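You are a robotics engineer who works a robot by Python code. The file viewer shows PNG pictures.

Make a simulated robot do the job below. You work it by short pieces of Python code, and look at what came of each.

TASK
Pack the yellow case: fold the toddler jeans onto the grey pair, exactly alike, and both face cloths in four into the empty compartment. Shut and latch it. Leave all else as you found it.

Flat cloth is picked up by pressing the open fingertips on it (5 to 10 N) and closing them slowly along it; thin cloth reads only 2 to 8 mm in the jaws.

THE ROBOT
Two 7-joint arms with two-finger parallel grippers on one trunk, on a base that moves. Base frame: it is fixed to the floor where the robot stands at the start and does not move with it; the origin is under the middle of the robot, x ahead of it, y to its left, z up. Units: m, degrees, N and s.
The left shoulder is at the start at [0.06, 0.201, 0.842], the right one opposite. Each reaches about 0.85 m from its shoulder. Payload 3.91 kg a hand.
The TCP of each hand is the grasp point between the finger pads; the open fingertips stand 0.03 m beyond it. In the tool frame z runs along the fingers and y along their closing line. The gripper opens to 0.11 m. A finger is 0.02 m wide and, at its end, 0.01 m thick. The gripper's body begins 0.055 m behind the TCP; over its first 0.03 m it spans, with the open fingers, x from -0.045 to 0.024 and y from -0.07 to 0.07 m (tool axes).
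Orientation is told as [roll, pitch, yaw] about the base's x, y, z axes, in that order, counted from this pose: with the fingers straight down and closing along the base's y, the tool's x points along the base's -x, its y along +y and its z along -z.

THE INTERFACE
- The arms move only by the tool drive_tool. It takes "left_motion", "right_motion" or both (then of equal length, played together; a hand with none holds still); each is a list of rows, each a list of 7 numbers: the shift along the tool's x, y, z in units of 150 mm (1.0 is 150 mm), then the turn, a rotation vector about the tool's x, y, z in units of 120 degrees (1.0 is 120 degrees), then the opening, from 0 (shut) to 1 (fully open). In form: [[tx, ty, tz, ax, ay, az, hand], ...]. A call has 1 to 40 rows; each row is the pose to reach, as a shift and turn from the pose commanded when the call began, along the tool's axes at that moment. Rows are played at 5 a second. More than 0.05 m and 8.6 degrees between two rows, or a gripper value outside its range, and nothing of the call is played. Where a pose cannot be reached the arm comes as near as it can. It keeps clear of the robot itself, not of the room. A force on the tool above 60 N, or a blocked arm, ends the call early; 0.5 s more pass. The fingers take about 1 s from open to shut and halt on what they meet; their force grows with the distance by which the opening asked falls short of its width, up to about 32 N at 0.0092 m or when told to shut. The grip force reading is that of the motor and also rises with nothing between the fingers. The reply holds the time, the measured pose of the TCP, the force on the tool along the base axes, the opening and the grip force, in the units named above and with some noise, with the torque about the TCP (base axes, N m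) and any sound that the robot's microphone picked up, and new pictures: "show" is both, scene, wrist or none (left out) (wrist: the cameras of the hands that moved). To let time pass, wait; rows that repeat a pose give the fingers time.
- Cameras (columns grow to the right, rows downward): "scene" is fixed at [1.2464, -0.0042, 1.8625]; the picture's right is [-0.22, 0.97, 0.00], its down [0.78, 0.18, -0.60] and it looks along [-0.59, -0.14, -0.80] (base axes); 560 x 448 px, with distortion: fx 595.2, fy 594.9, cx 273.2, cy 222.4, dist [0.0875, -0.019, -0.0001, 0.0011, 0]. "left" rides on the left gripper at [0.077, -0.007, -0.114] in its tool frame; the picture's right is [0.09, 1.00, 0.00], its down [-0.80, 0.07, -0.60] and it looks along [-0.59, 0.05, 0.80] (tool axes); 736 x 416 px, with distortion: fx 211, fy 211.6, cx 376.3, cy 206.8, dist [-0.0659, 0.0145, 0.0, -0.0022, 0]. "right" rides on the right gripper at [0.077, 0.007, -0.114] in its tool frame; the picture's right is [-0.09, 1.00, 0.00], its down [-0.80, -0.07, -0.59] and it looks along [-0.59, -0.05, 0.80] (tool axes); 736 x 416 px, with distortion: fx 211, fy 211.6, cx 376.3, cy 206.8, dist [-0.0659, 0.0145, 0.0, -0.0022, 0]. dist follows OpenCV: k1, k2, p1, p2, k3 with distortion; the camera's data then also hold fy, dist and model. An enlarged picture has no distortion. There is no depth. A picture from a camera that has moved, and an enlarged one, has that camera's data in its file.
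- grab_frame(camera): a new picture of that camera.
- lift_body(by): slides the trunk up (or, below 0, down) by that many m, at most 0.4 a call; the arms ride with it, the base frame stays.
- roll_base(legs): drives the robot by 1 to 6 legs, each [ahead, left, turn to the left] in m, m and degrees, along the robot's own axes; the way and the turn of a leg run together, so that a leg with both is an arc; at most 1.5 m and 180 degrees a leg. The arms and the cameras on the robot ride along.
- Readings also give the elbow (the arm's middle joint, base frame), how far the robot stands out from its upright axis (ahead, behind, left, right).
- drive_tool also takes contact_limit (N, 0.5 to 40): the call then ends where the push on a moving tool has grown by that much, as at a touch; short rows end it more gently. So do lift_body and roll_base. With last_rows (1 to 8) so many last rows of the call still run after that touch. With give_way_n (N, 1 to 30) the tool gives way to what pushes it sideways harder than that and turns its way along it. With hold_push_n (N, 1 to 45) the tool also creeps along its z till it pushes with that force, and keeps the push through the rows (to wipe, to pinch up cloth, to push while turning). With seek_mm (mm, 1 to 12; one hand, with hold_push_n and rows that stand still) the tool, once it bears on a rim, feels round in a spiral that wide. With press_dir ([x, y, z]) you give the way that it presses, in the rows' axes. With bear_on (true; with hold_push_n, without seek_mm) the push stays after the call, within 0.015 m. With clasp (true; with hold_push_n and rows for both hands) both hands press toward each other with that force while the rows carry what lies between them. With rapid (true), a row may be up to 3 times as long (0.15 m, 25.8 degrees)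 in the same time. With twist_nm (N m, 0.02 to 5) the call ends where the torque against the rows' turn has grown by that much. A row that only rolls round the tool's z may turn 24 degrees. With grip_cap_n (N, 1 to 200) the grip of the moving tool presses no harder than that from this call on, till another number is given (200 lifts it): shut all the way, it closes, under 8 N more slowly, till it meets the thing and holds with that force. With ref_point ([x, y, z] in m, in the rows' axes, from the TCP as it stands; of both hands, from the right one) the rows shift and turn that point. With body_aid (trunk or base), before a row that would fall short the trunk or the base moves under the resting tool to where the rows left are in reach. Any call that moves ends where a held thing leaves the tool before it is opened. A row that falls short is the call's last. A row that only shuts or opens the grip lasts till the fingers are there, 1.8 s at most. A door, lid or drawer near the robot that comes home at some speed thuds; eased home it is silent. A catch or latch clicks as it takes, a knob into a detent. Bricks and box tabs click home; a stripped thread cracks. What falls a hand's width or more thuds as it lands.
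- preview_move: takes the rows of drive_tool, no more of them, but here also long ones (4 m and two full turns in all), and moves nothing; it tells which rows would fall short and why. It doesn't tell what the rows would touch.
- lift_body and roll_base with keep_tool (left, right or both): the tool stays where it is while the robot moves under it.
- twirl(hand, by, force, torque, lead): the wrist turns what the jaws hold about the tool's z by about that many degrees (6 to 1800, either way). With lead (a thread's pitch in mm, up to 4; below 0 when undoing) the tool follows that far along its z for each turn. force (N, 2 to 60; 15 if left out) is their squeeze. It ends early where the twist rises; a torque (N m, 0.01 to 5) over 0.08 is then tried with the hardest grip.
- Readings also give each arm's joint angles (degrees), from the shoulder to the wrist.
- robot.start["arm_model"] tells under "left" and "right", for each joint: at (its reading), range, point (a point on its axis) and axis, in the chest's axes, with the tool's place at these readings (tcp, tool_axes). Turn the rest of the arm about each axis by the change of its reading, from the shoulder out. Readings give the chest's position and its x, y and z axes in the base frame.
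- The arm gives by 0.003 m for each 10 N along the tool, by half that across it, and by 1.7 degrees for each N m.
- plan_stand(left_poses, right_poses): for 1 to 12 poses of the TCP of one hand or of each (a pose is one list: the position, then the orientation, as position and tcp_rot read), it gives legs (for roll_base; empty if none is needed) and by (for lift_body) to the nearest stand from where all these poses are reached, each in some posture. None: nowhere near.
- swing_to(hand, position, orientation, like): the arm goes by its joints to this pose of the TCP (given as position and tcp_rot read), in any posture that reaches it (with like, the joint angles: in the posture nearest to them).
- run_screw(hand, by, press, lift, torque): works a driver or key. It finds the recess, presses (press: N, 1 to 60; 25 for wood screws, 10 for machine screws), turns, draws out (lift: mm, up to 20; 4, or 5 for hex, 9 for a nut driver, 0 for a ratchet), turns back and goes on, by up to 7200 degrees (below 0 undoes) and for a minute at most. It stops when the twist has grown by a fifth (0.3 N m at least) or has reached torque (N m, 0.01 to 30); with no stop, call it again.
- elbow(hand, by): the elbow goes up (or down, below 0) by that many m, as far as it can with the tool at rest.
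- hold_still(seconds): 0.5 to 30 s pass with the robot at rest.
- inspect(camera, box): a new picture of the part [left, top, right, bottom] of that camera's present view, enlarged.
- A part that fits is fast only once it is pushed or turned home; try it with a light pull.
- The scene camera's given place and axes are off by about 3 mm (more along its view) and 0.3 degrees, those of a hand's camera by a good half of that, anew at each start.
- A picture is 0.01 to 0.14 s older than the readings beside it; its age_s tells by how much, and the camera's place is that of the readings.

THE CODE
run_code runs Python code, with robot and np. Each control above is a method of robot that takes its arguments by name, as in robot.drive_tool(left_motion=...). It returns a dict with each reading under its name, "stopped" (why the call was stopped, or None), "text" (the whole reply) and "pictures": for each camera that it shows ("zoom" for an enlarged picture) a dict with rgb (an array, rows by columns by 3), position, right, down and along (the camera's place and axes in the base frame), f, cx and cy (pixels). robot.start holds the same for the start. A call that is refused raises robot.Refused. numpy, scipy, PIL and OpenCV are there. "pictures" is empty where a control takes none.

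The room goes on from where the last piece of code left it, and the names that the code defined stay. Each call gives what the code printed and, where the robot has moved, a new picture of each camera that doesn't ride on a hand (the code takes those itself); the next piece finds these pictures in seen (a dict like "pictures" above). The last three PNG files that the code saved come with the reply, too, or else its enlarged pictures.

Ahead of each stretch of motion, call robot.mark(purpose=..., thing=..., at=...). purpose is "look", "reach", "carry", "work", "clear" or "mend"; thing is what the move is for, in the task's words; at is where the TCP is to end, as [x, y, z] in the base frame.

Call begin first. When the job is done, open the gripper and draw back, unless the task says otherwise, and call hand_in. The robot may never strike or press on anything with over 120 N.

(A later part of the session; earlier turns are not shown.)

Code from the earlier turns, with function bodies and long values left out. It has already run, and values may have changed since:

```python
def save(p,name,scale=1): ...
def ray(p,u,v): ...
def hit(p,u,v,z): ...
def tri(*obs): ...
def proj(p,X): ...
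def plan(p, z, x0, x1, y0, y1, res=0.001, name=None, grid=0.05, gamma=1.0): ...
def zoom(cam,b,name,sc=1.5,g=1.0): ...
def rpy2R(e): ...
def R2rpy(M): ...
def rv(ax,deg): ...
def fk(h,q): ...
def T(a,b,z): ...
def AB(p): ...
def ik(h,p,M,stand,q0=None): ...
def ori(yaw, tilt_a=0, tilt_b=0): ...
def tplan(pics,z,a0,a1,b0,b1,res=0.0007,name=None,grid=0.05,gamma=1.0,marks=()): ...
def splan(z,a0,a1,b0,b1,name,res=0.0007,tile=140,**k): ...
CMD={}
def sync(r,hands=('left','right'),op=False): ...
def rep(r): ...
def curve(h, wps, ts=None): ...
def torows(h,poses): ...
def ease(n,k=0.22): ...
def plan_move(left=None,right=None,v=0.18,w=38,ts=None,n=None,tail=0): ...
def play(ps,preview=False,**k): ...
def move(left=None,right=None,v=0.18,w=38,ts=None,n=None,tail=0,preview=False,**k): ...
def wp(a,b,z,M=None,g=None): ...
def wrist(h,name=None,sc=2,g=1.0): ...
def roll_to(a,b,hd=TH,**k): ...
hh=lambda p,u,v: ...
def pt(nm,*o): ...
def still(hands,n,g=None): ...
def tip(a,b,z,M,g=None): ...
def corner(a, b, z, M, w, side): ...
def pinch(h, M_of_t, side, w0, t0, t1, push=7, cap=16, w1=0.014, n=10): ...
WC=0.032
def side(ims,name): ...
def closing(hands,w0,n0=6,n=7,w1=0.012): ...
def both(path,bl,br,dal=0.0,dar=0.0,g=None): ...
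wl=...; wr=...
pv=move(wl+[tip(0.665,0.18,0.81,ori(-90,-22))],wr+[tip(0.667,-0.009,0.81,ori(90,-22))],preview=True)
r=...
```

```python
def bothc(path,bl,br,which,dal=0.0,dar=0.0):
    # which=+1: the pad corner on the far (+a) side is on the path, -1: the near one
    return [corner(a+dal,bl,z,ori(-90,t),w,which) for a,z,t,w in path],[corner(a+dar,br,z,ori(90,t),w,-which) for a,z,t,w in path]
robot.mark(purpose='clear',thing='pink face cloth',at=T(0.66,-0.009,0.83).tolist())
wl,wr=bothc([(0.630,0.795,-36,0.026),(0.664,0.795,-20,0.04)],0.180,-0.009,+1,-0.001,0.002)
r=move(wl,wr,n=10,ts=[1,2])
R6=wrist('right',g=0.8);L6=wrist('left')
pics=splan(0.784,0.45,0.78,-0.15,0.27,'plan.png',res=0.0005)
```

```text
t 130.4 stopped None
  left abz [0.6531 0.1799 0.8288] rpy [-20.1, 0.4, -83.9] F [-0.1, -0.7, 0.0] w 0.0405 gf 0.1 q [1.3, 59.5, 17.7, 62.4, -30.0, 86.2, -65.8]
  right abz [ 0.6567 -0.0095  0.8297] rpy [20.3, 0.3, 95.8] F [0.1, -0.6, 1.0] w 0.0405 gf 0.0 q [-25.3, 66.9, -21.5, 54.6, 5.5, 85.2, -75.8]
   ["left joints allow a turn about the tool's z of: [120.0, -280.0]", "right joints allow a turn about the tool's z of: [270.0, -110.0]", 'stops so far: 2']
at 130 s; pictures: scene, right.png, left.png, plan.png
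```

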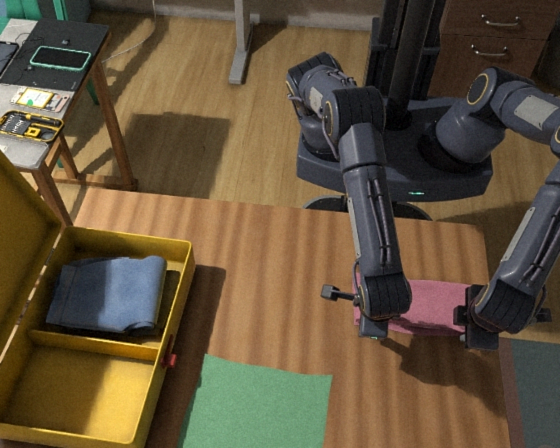

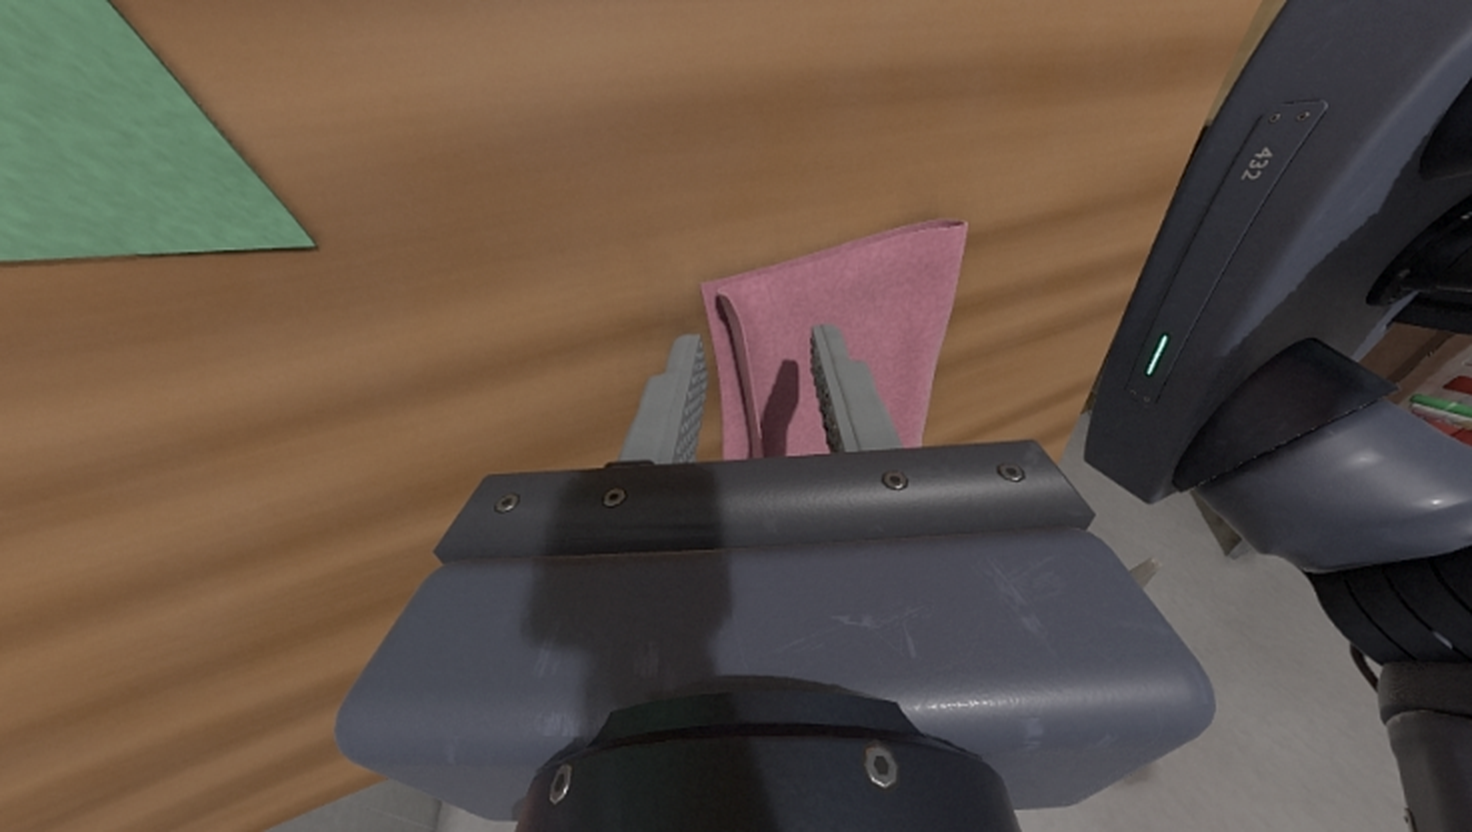

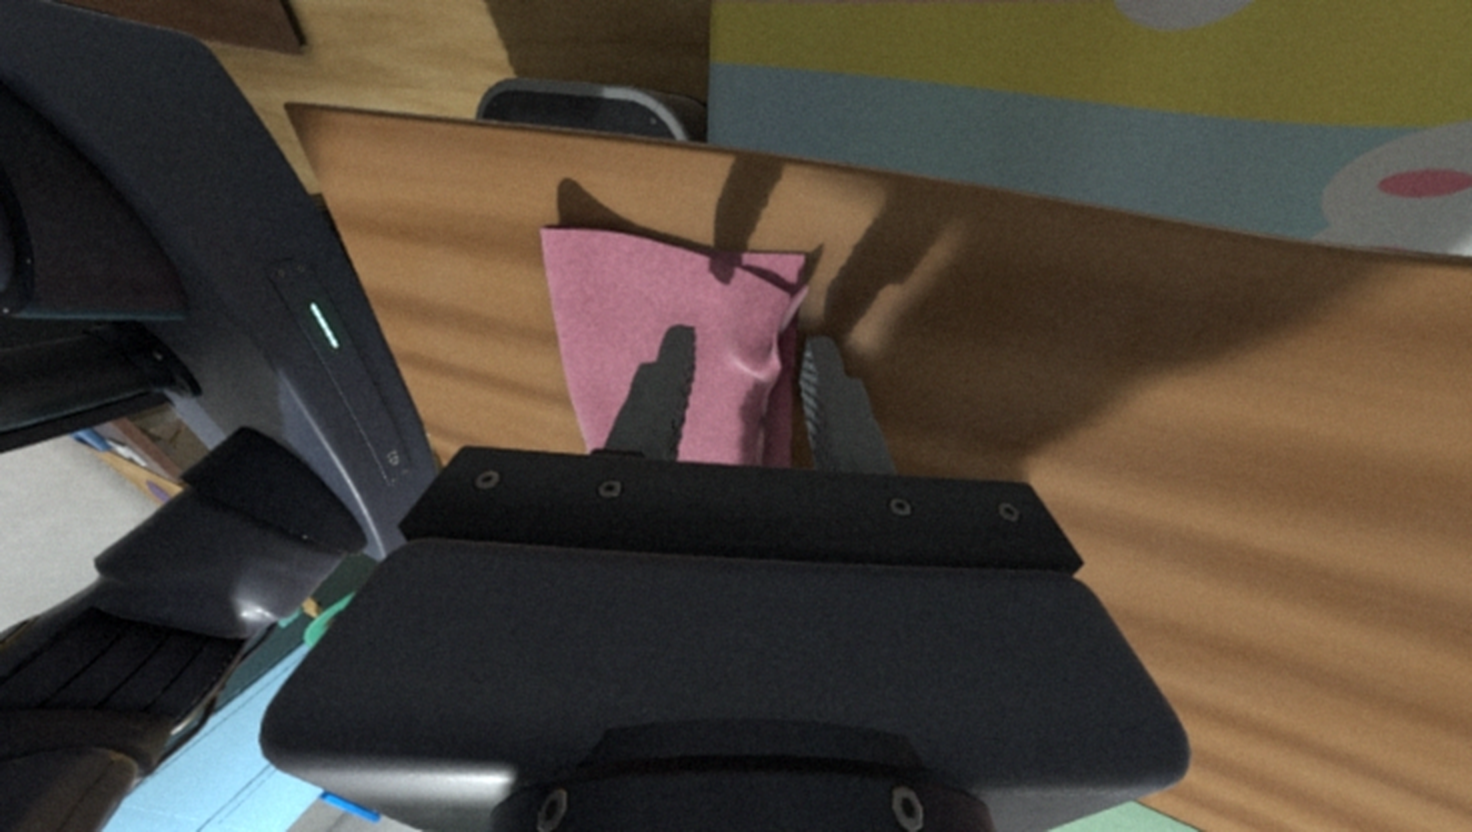

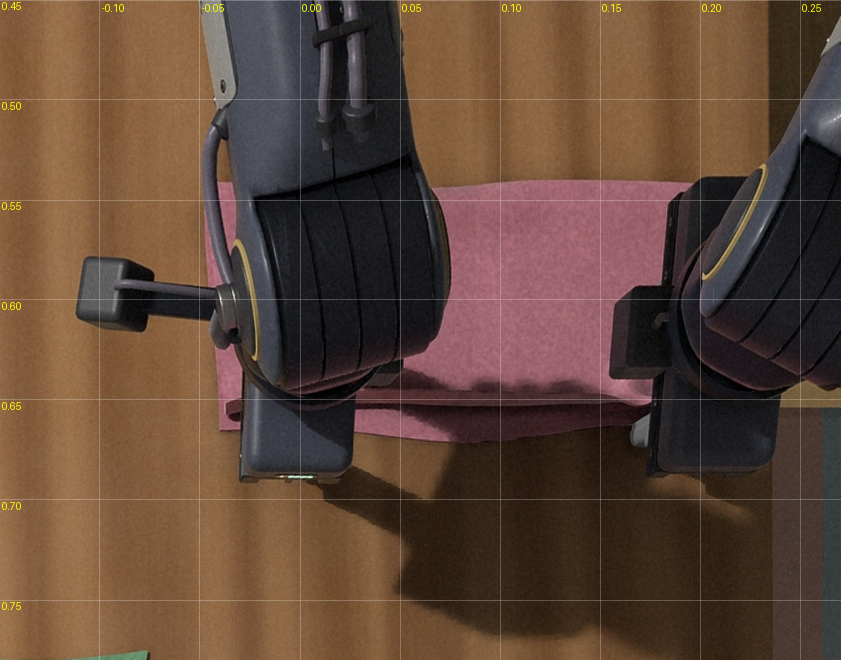

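```python
WC=0.035
pre=corner(0.60,0.178,0.805,ori(0,0,-3),WC,-1)
robot.mark(purpose='reach',thing='pink face cloth',at=pre[0].tolist())
wl=[tip(0.655,0.19,0.84,ori(-90,-12),0.04),wp(0.64,0.32,0.94,ori(-85,0),0.035),wp(0.62,0.41,0.96,ori(-80,0),0.032)]
wr=[tip(0.655,-0.005,0.84,ori(85,-12),0.04),wp(0.625,0.09,0.89,ori(35,-2),WC),pre]
arc=[tip(0.60,0.16,0.83,ori(0,0,-4)),tip(0.60,0.085,0.872,ori(0,0,15)),tip(0.60,-0.01,0.797,ori(0,0,42))]
pv=move(wl+[wl[-1]]*3,wr+arc,preview=True,n=40,ts=[1,3,5,5.5,6.5,8])
if 'every row' in pv['text']:
    r=move(wl,wr,v=0.22,w=42,ts=[1,3,5])
    R6=wrist('right',g=0.8)
    tplan([R6],0.784,0.50,0.70,-0.08,0.26,0.0004,'pr.png',marks=[(0.6,0.178),(0.6,0.213)],grid=0.02)
    pics=splan(0.784,0.45,0.78,-0.15,0.27,'plan.png',res=0.0005)
```

```text
preview 40 rows: every row is in reach
t 135.2 stopped None
  left abz [0.6188 0.4087 0.9594] rpy [-0.1, 0.2, -73.9] F [-0.3, -0.4, 0.4] w 0.0313 gf 0.1 q [22.1, 27.5, 15.7, 76.1, -28.2, 75.9, -81.4]
  right abz [0.5993 0.1966 0.8328] rpy [-3.0, 0.4, 6.1] F [0.4, 0.2, 0.5] w 0.0343 gf 0.0 q [-58.4, 76.1, -41.0, 57.8, 24.0, 70.2, 28.4]
   ["left joints allow a turn about the tool's z of: [100.0, -300.0]", "right joints allow a turn about the tool's z of: [160.0, -230.0]", 'stops so far: 2']
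at 135 s; pictures: scene, right.png, pr.png, plan.png
```

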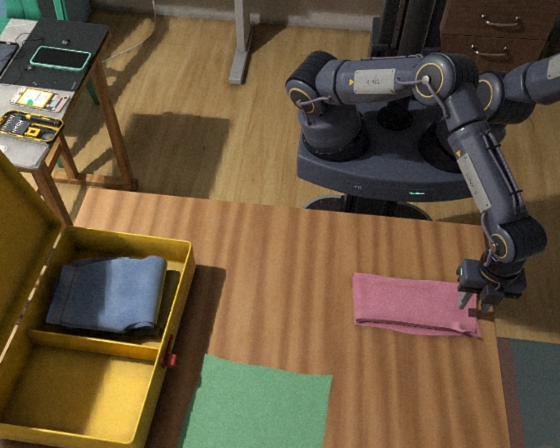

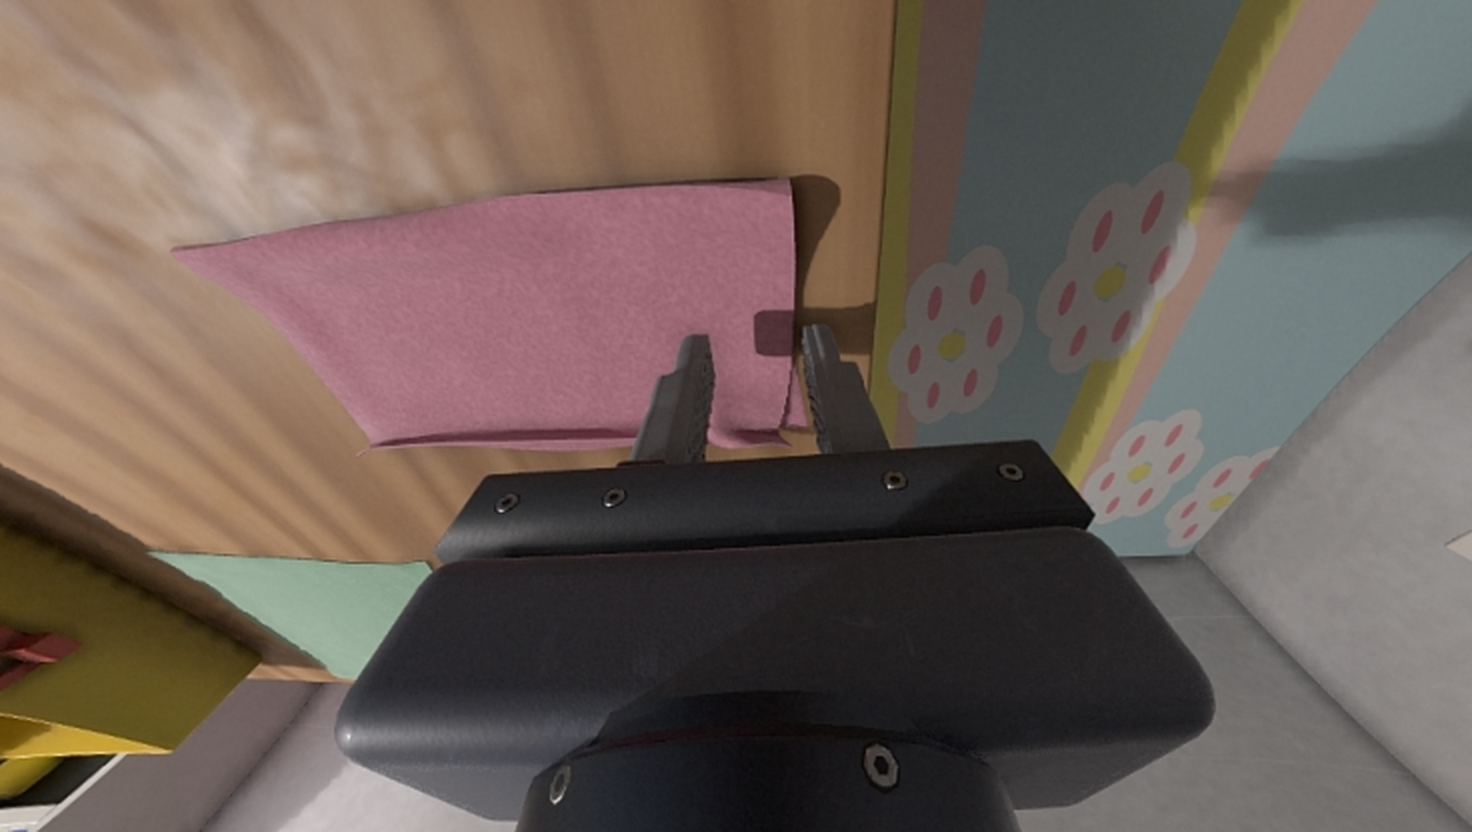

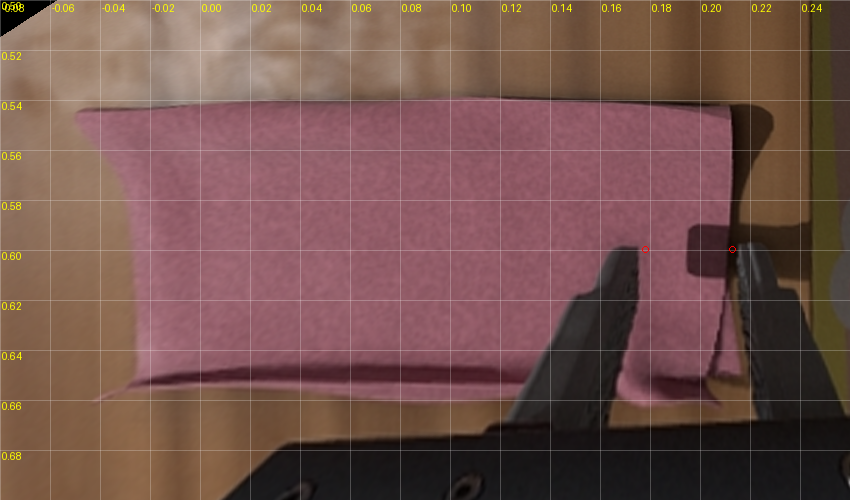

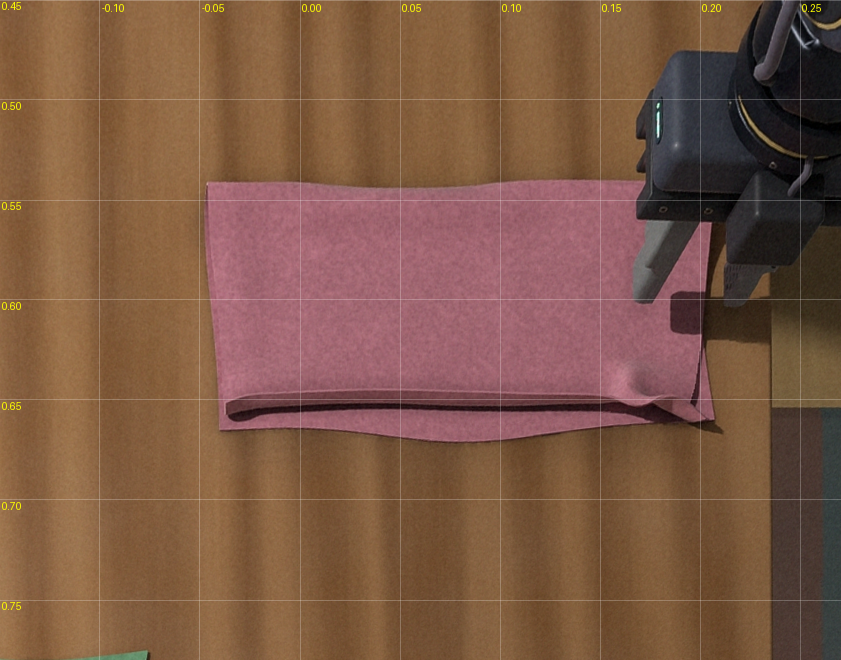

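```python
move(right=[corner(0.60,0.181,0.789,ori(0,0,-3),WC,-1)],v=0.06)
r=play(still(['right'],7),hold_push_n=6)
p,M,_=CMD['right'];print('inner corner',AB(p+0.03*M[:,2]-WC/2*M[:,1]),'outer',AB(p+0.03*M[:,2]+(WC/2+0.01)*M[:,1]),r['right_wrist_torque'])
if r['right_ft_force'][2]>3.5:
    rows=pinch('right',lambda t:ori(0,0,-t),-1,WC,2.8,None,w1=0.012,n=7)
    r=play({'right':rows},hold_push_n=6,grip_cap_n=14)
    R6=wrist('right',g=0.8)
    zoom('scene',[410,255,510,345],'sz',1.5,0.7)
```

```text
t 136.0 stopped None
  left abz [0.6189 0.4085 0.9593] rpy [-0.1, 0.2, -73.9] F [-0.1, -0.6, 0.4] w 0.0313 gf 0.1 q [22.1, 27.5, 15.7, 76.1, -28.2, 75.8, -81.4]
  right abz [0.599  0.1987 0.8175] rpy [-3.1, 0.5, 6.1] F [0.5, -0.1, 0.0] w 0.0343 gf 0.1 q [-58.1, 77.5, -40.4, 57.9, 24.2, 68.6, 28.5]
   ["right joints allow a turn about the tool's z of: [160.0, -230.0]", 'stops so far: 2']
t 137.5 stopped None
  left abz [0.6187 0.4085 0.9593] rpy [-0.1, 0.2, -73.9] F [-0.1, -0.5, 0.4] w 0.0313 gf 0.0 q [22.1, 27.6, 15.7, 76.1, -28.2, 75.8, -81.4]
  right abz [0.599  0.1985 0.8112] rpy [-2.8, 0.4, 6.2] F [-0.4, -0.8, 6.7] w 0.0343 gf 0.1 q [-57.8, 77.9, -40.1, 58.2, 24.4, 67.6, 28.3]
   ["right joints allow a turn about the tool's z of: [160.0, -230.0]", 'stops so far: 2']
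inner corner [0.5989 0.1795 0.7821] outer [0.5986 0.2245 0.7799] [0.08, 0.08, 0.02]
t 140.4 stopped None
  left abz [0.6188 0.4086 0.9594] rpy [-0.1, 0.2, -73.9] F [-0.3, -0.7, 0.3] w 0.0313 gf 0.0 q [22.1, 27.6, 15.7, 76.1, -28.2, 75.9, -81.4]
  right abz [0.599  0.1887 0.8113] rpy [-6.2, -0.1, 5.7] F [-0.1, 0.5, 4.9] w 0.0061 gf 14.5 q [-58.6, 78.5, -41.4, 58.2, 22.5, 69.1, 29.6]
   ["right joints allow a turn about the tool's z of: [160.0, -230.0]", 'stops so far: 2']
at 140 s; pictures: scene, right.png, sz.png
```

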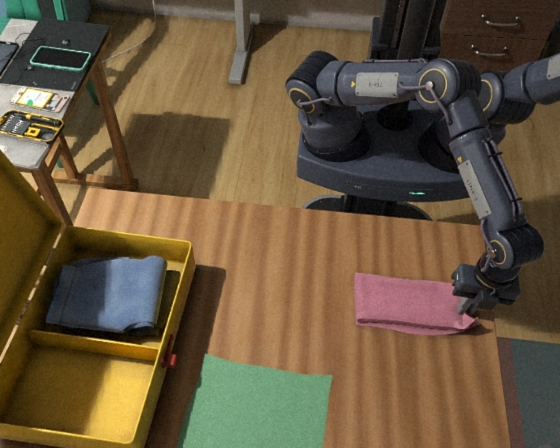

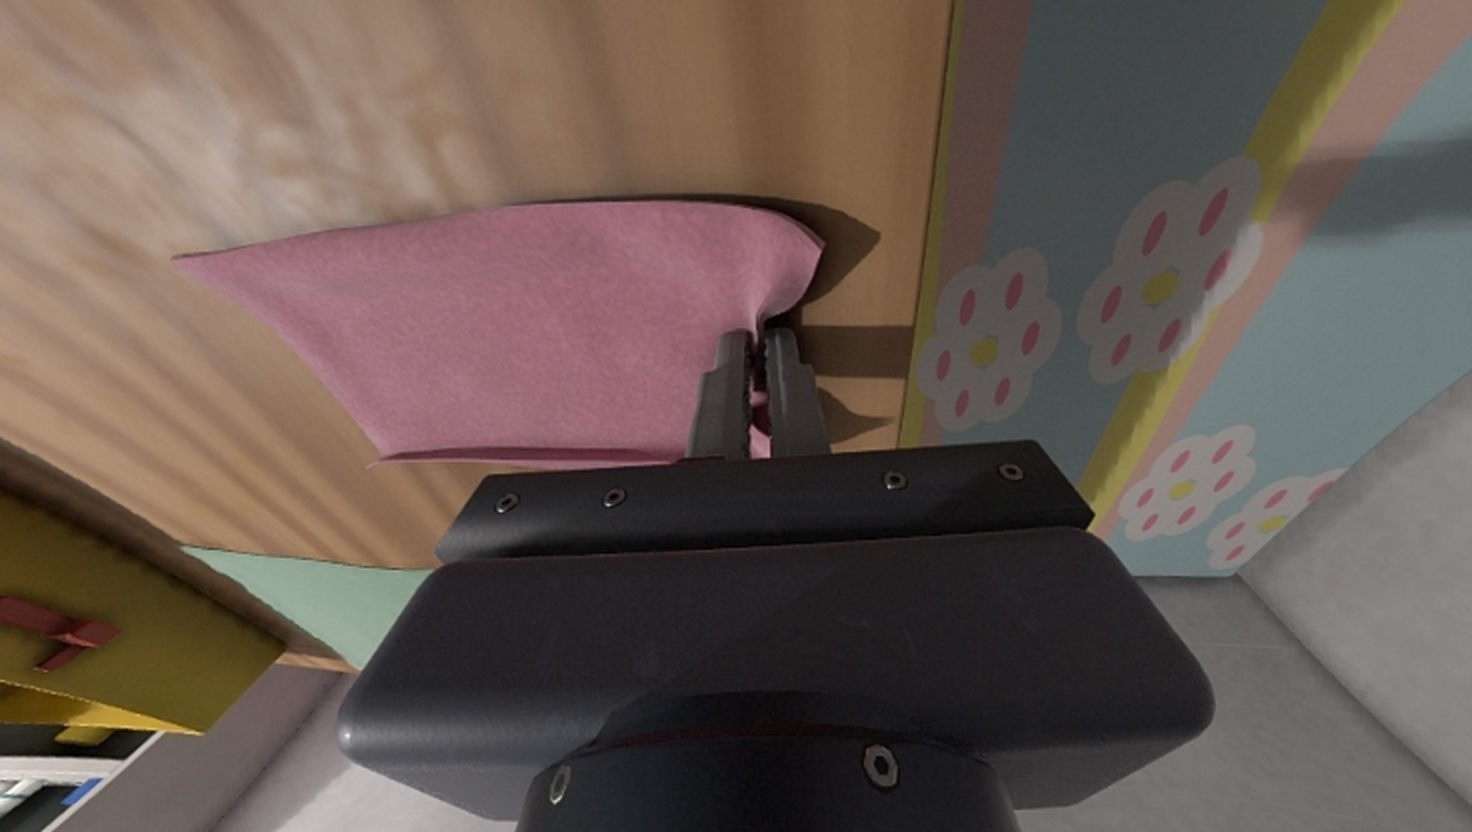

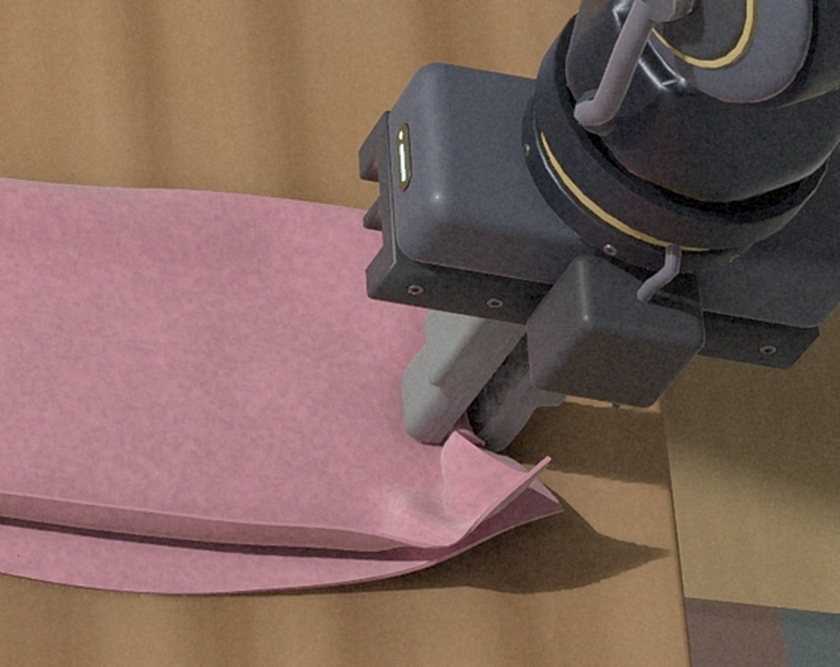

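```python
CMD['right']=(CMD['right'][0]-np.array([0,0,0.0015]),CMD['right'][1],0.0)
arc=[tip(0.60,0.172,0.825,ori(0,0,-5)),tip(0.60,0.135,0.86,ori(0,0,5)),tip(0.60,0.089,0.871,ori(0,0,18)),tip(0.60,0.038,0.853,ori(0,0,33)),tip(0.60,0.006,0.82,ori(0,0,43)),tip(0.60,-0.003,0.80,ori(0,0,46))]
robot.mark(purpose='work',thing='pink face cloth',at=arc[-1][0].tolist())
r=move(right=arc,v=0.14,w=28)
R6=wrist('right',g=0.8)
pics=splan(0.786,0.45,0.78,-0.15,0.27,'plan.png',res=0.0005)
zoom('scene',[335,255,445,345],'sz',1.5,0.7)
```

```text
t 144.0 stopped None
  left abz [0.6191 0.4084 0.9596] rpy [-0.1, 0.2, -73.9] F [0.1, -0.3, 0.0] w 0.0313 gf 0.0 q [22.3, 27.6, 15.7, 76.1, -28.2, 75.8, -81.5]
  right abz [ 0.5997 -0.0254  0.8199] rpy [46.1, -0.1, 5.7] F [3.0, 1.2, -0.1] w 0.0037 gf 12.0 q [-10.8, 47.0, -17.9, 97.9, 53.5, 51.7, -41.7]
   ["right joints allow a turn about the tool's z of: [220.0, -210.0]", 'stops so far: 2']
at 144 s; pictures: scene, right.png, plan.png, sz.png
```

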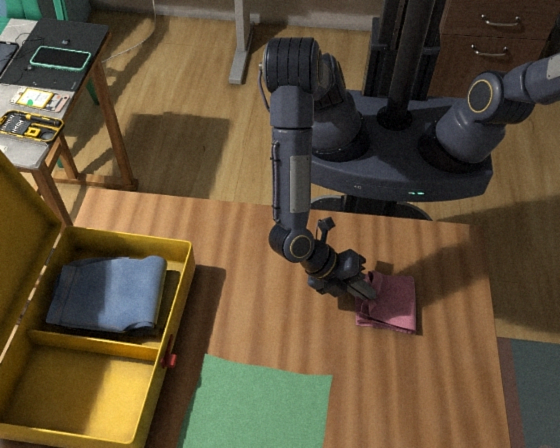

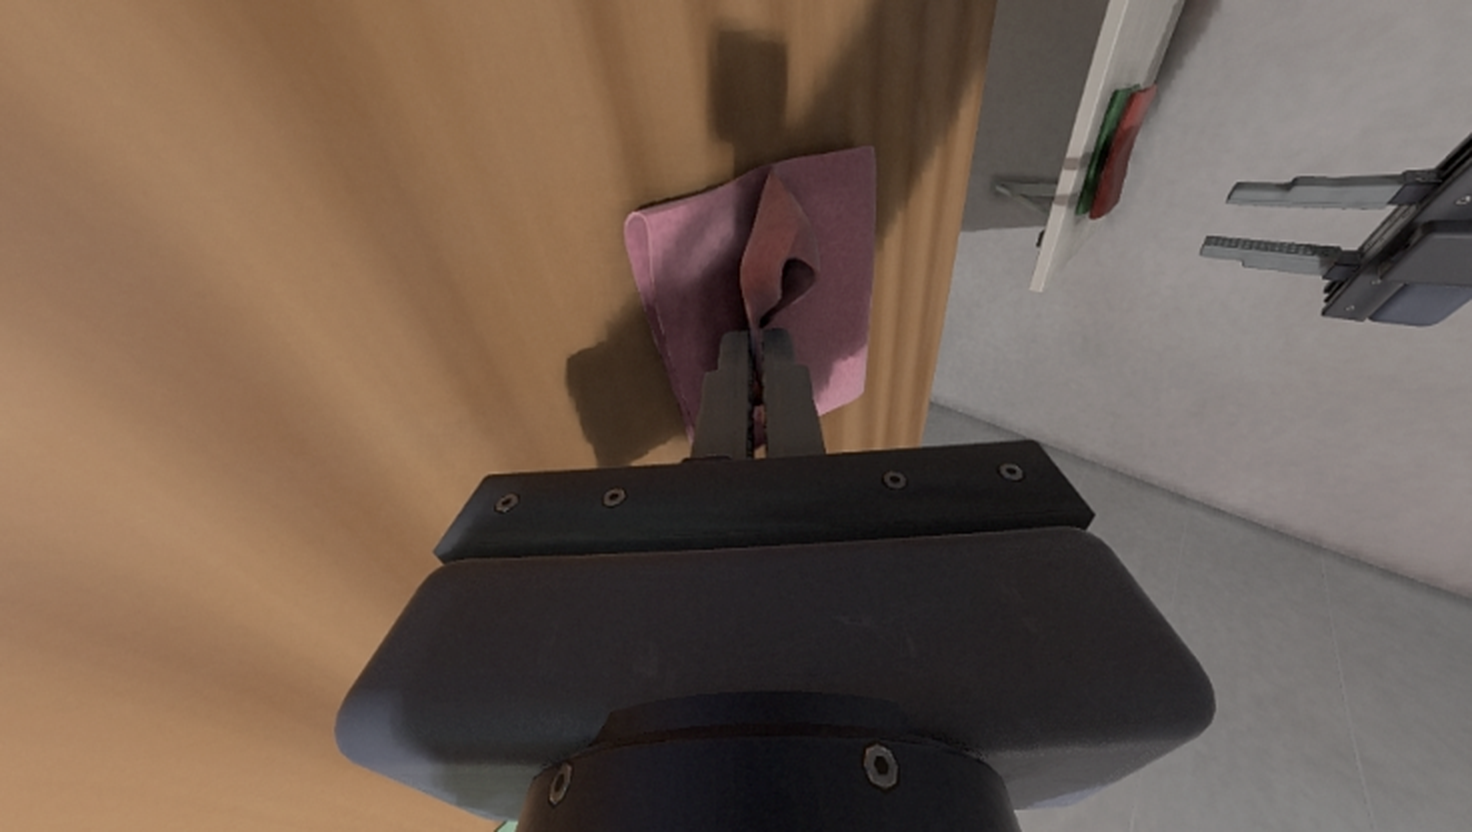

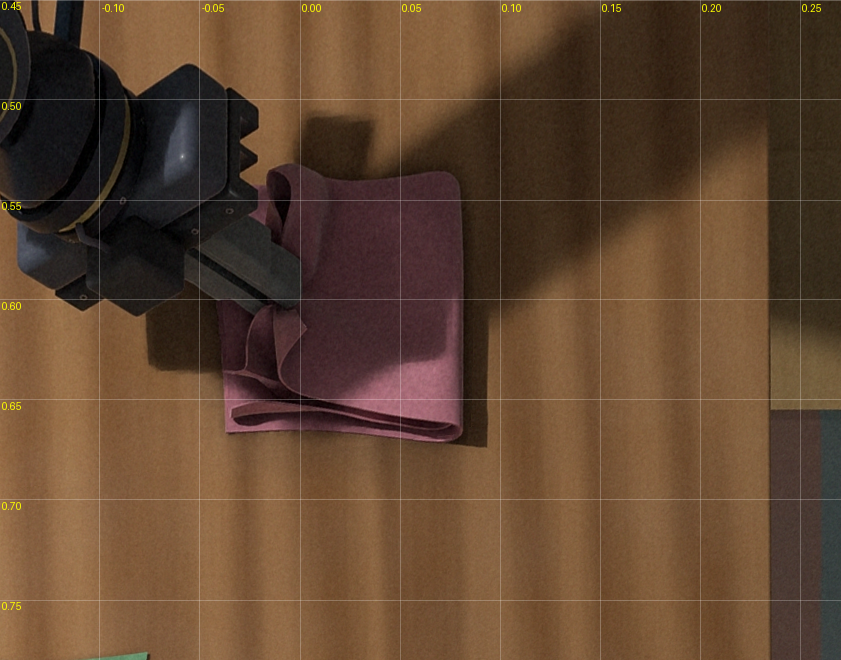

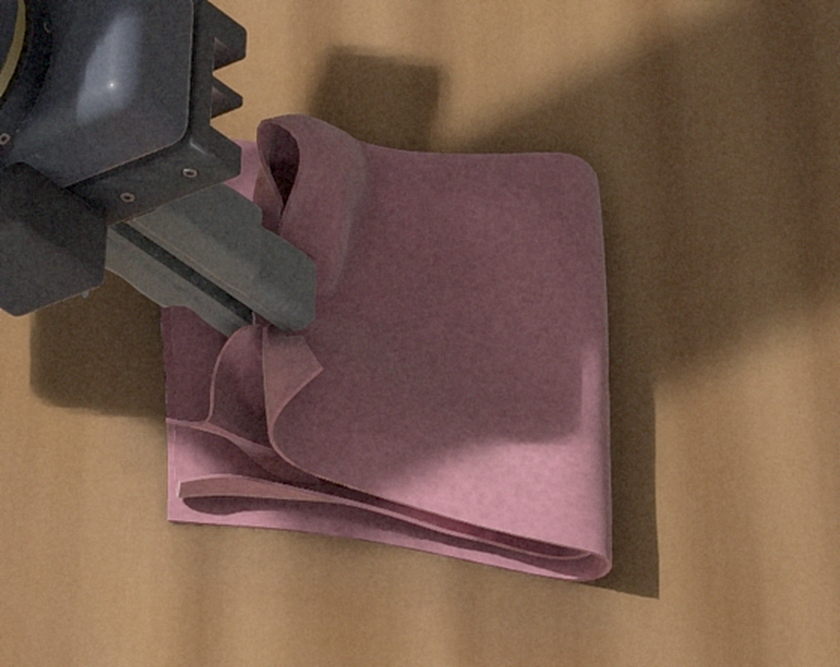

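```python
robot.mark(purpose='clear',thing='pink face cloth',at=T(0.60,-0.04,0.83).tolist())
wr=[corner(0.60,-0.007,0.801,ori(0,0,46),0.03,-1),corner(0.60,-0.042,0.799,ori(0,0,22),0.045,-1)]
r=move(right=wr,n=11,ts=[1,2])
R6=wrist('right',g=0.7)
zoom('scene',[335,255,445,345],'sz',1.5,0.7)
```

```text
t 146.7 stopped None
  left abz [0.6191 0.4086 0.9595] rpy [-0.1, 0.2, -73.9] F [0.1, -0.2, 0.2] w 0.0313 gf 0.1 q [22.3, 27.6, 15.7, 76.1, -28.2, 75.8, -81.5]
  right abz [ 0.5998 -0.0333  0.8339] rpy [22.2, 0.0, 5.7] F [1.6, 1.0, 0.2] w 0.0452 gf 0.1 q [-31.7, 46.2, -33.4, 96.7, 35.7, 47.7, -18.2]
   ["right joints allow a turn about the tool's z of: [210.0, -220.0]", 'stops so far: 2']
at 147 s; pictures: scene, right.png, sz.png
```

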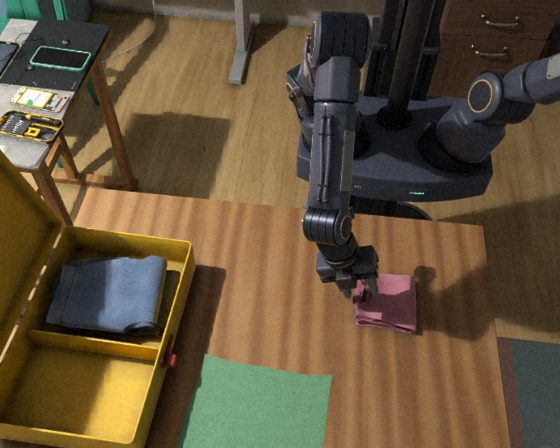

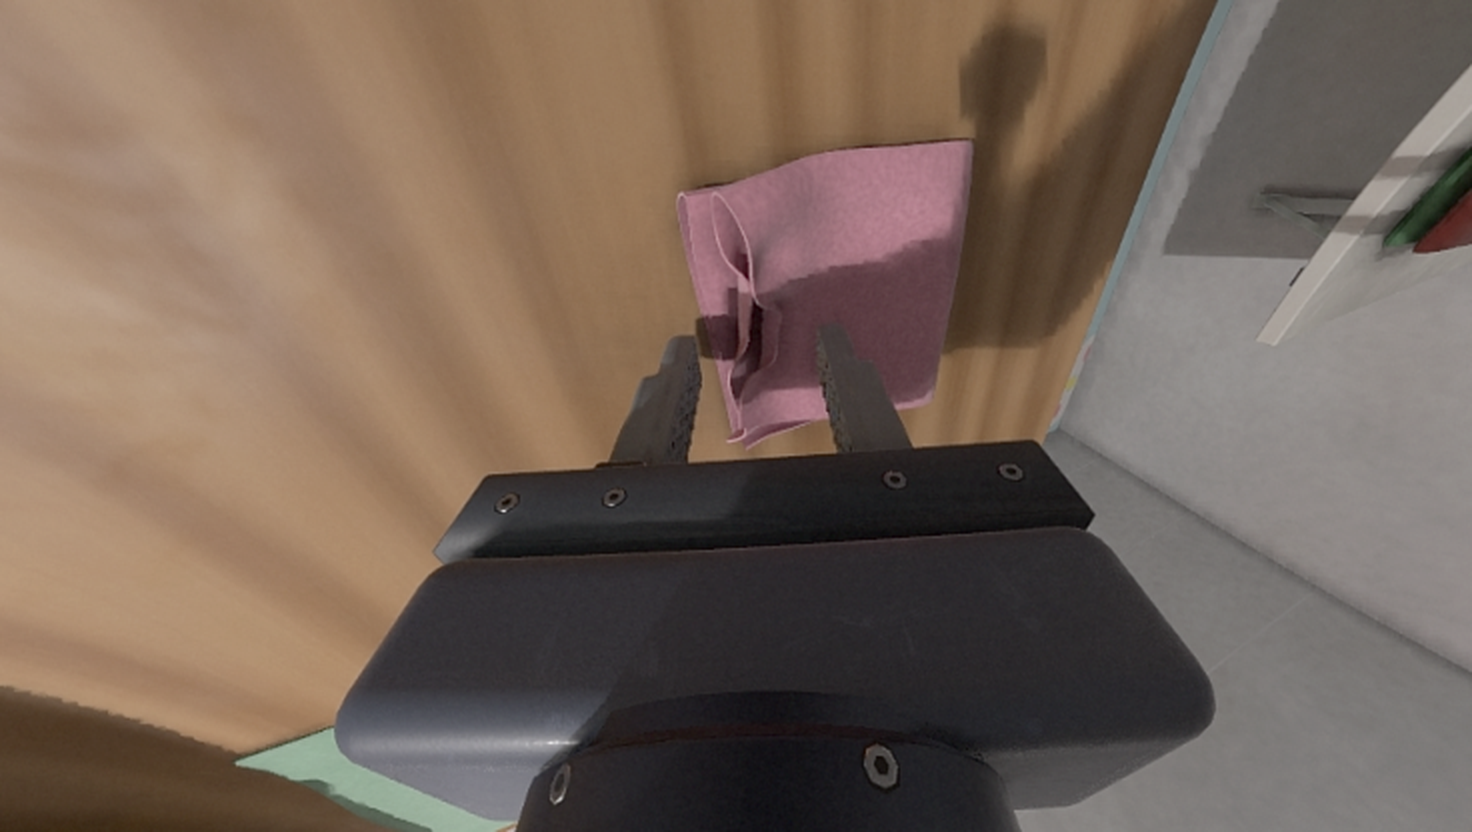

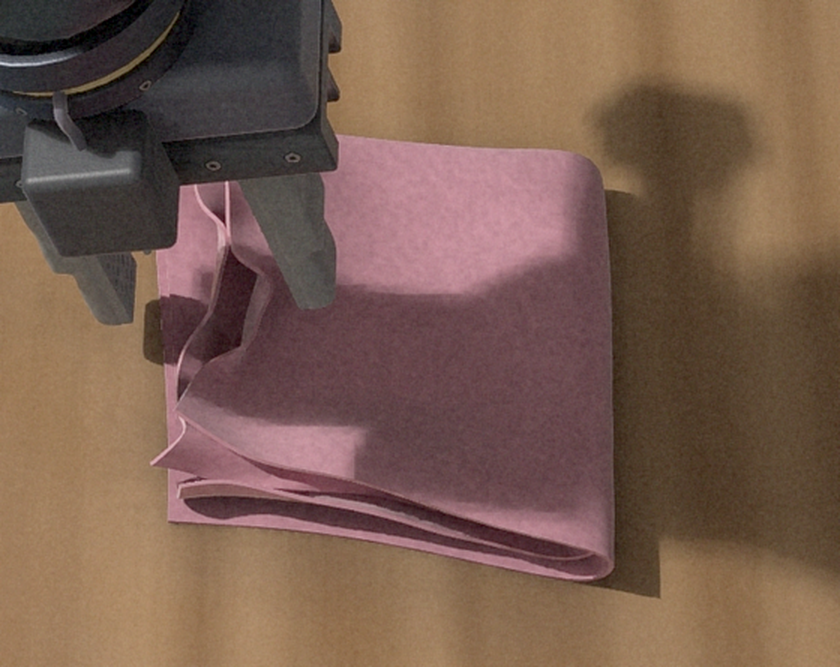

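```python
tplan([R6],0.783,0.50,0.70,-0.08,0.14,0.0004,'pr.png',marks=[(0.6,0.002),(0.6,-0.043)],grid=0.02,gamma=0.7)
W0=0.045
g=corner(0.60,0.001,0.794,ori(0,0,5),W0,1)
robot.mark(purpose='reach',thing='pink face cloth',at=g[0].tolist())
move(right=[g],v=0.08,w=30)
r=play(still(['right'],8),hold_push_n=6)
p,M,_=CMD['right'];print('inner corner',AB(p+0.03*M[:,2]+W0/2*M[:,1]),'outer',AB(p+0.03*M[:,2]-(W0/2+0.01)*M[:,1]),r['right_wrist_torque'])
R6=wrist('right','r_a.png',g=0.7)
```

```text
t 148.0 stopped None
  left abz [0.619  0.4088 0.9594] rpy [-0.1, 0.2, -73.9] F [-0.3, -0.2, -0.1] w 0.0313 gf 0.1 q [22.3, 27.6, 15.7, 76.1, -28.2, 75.8, -81.5]
  right abz [ 0.5994 -0.0248  0.8208] rpy [5.3, -0.2, 5.7] F [0.8, 0.5, 0.5] w 0.0452 gf 0.0 q [-44.7, 54.1, -42.5, 93.6, 25.8, 47.9, -3.1]
   ["right joints allow a turn about the tool's z of: [200.0, -230.0]", 'stops so far: 2']
t 149.7 stopped None
  left abz [0.619  0.4088 0.9592] rpy [-0.1, 0.2, -73.9] F [-0.6, -0.2, 0.3] w 0.0313 gf 0.1 q [22.3, 27.7, 15.7, 76.0, -28.2, 75.8, -81.5]
  right abz [ 0.5994 -0.0236  0.8127] rpy [5.0, -0.1, 5.7] F [0.0, 0.5, 4.4] w 0.0449 gf 0.0 q [-44.3, 55.1, -41.9, 93.5, 26.0, 47.0, -3.1]
   ["right joints allow a turn about the tool's z of: [200.0, -230.0]", 'stops so far: 2']
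inner corner [0.5996 0.0014 0.7848] outer [ 0.5994 -0.0534  0.78  ] [-0.09, 0.14, -0.01]
at 150 s; pictures: scene, pr.png, r_a.png
```

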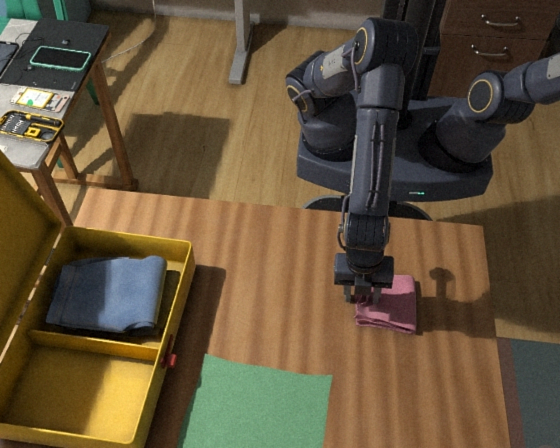

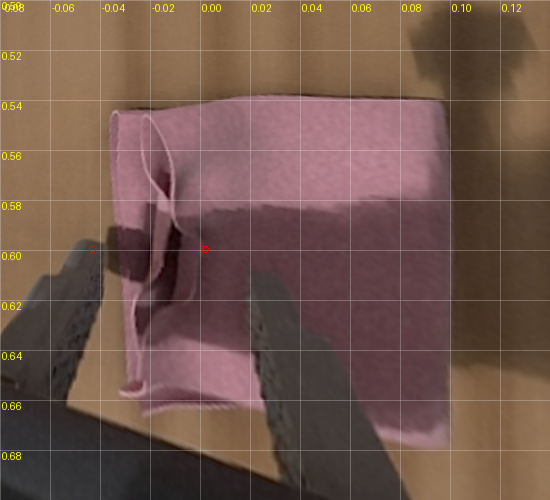

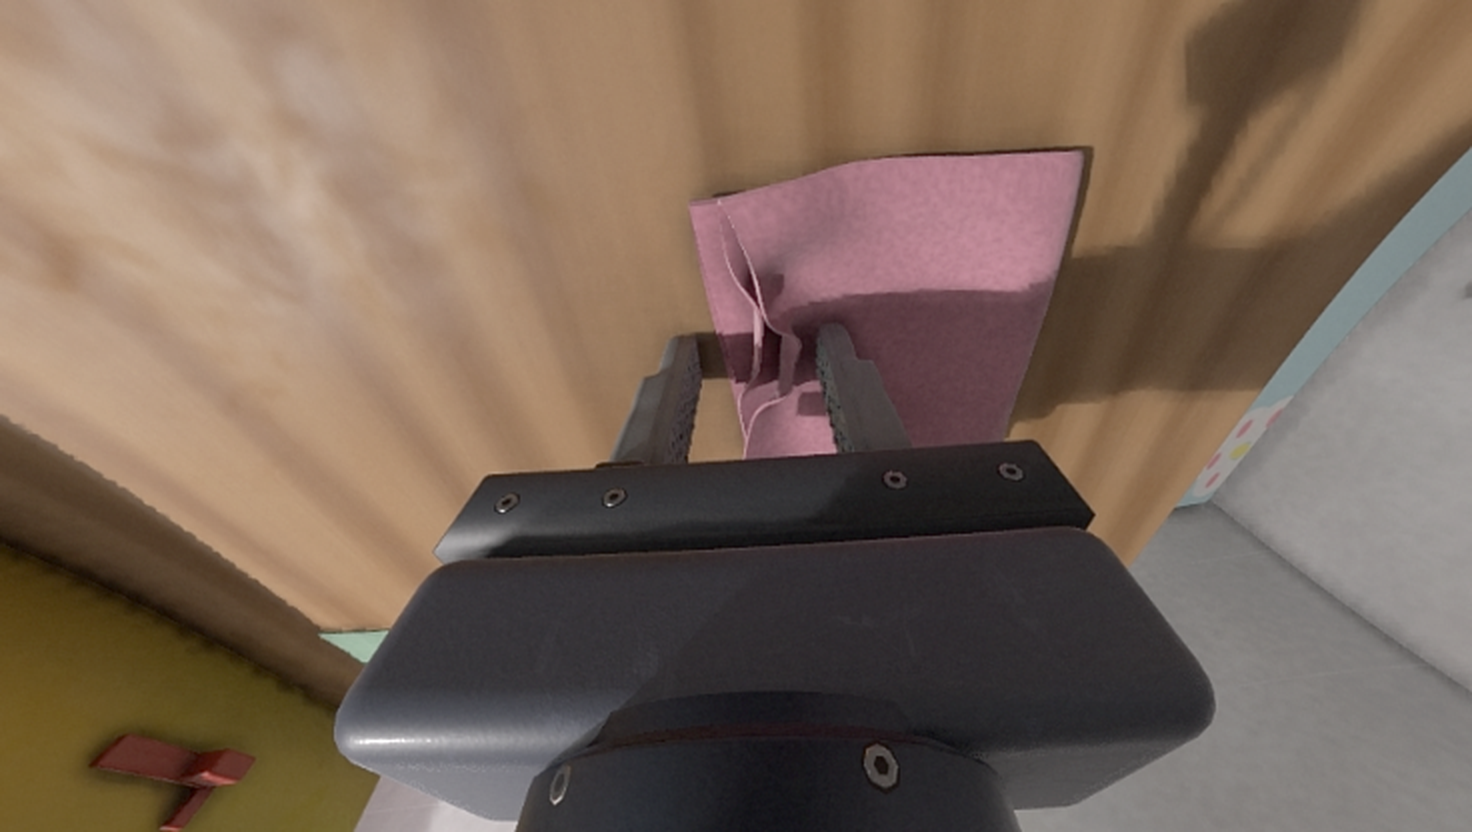

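```python
rows=pinch('right',lambda t:ori(0,0,t),1,W0,4.2,None,w1=0.012,n=9)
rows=[(p-np.array([0,0,0.0006]),M,g) for p,M,g in rows]
r=play({'right':rows},hold_push_n=6,grip_cap_n=14)
R6=wrist('right',g=0.7)
zoom('scene',[335,255,445,345],'sz',1.5,0.7)
```

```text
t 152.9 stopped None
  left abz [0.6188 0.4088 0.9597] rpy [-0.1, 0.2, -73.9] F [-0.1, -0.5, 0.1] w 0.0313 gf 0.0 q [22.3, 27.7, 15.7, 76.1, -28.2, 75.8, -81.5]
  right abz [ 0.5998 -0.0097  0.812 ] rpy [10.9, 0.2, 6.1] F [0.9, -1.8, 7.6] w 0.0068 gf 22.7 q [-40.7, 53.4, -37.6, 93.7, 29.2, 46.1, -6.4]
   ["right joints allow a turn about the tool's z of: [200.0, -230.0]", 'stops so far: 2']
at 153 s; pictures: scene, right.png, sz.png
```

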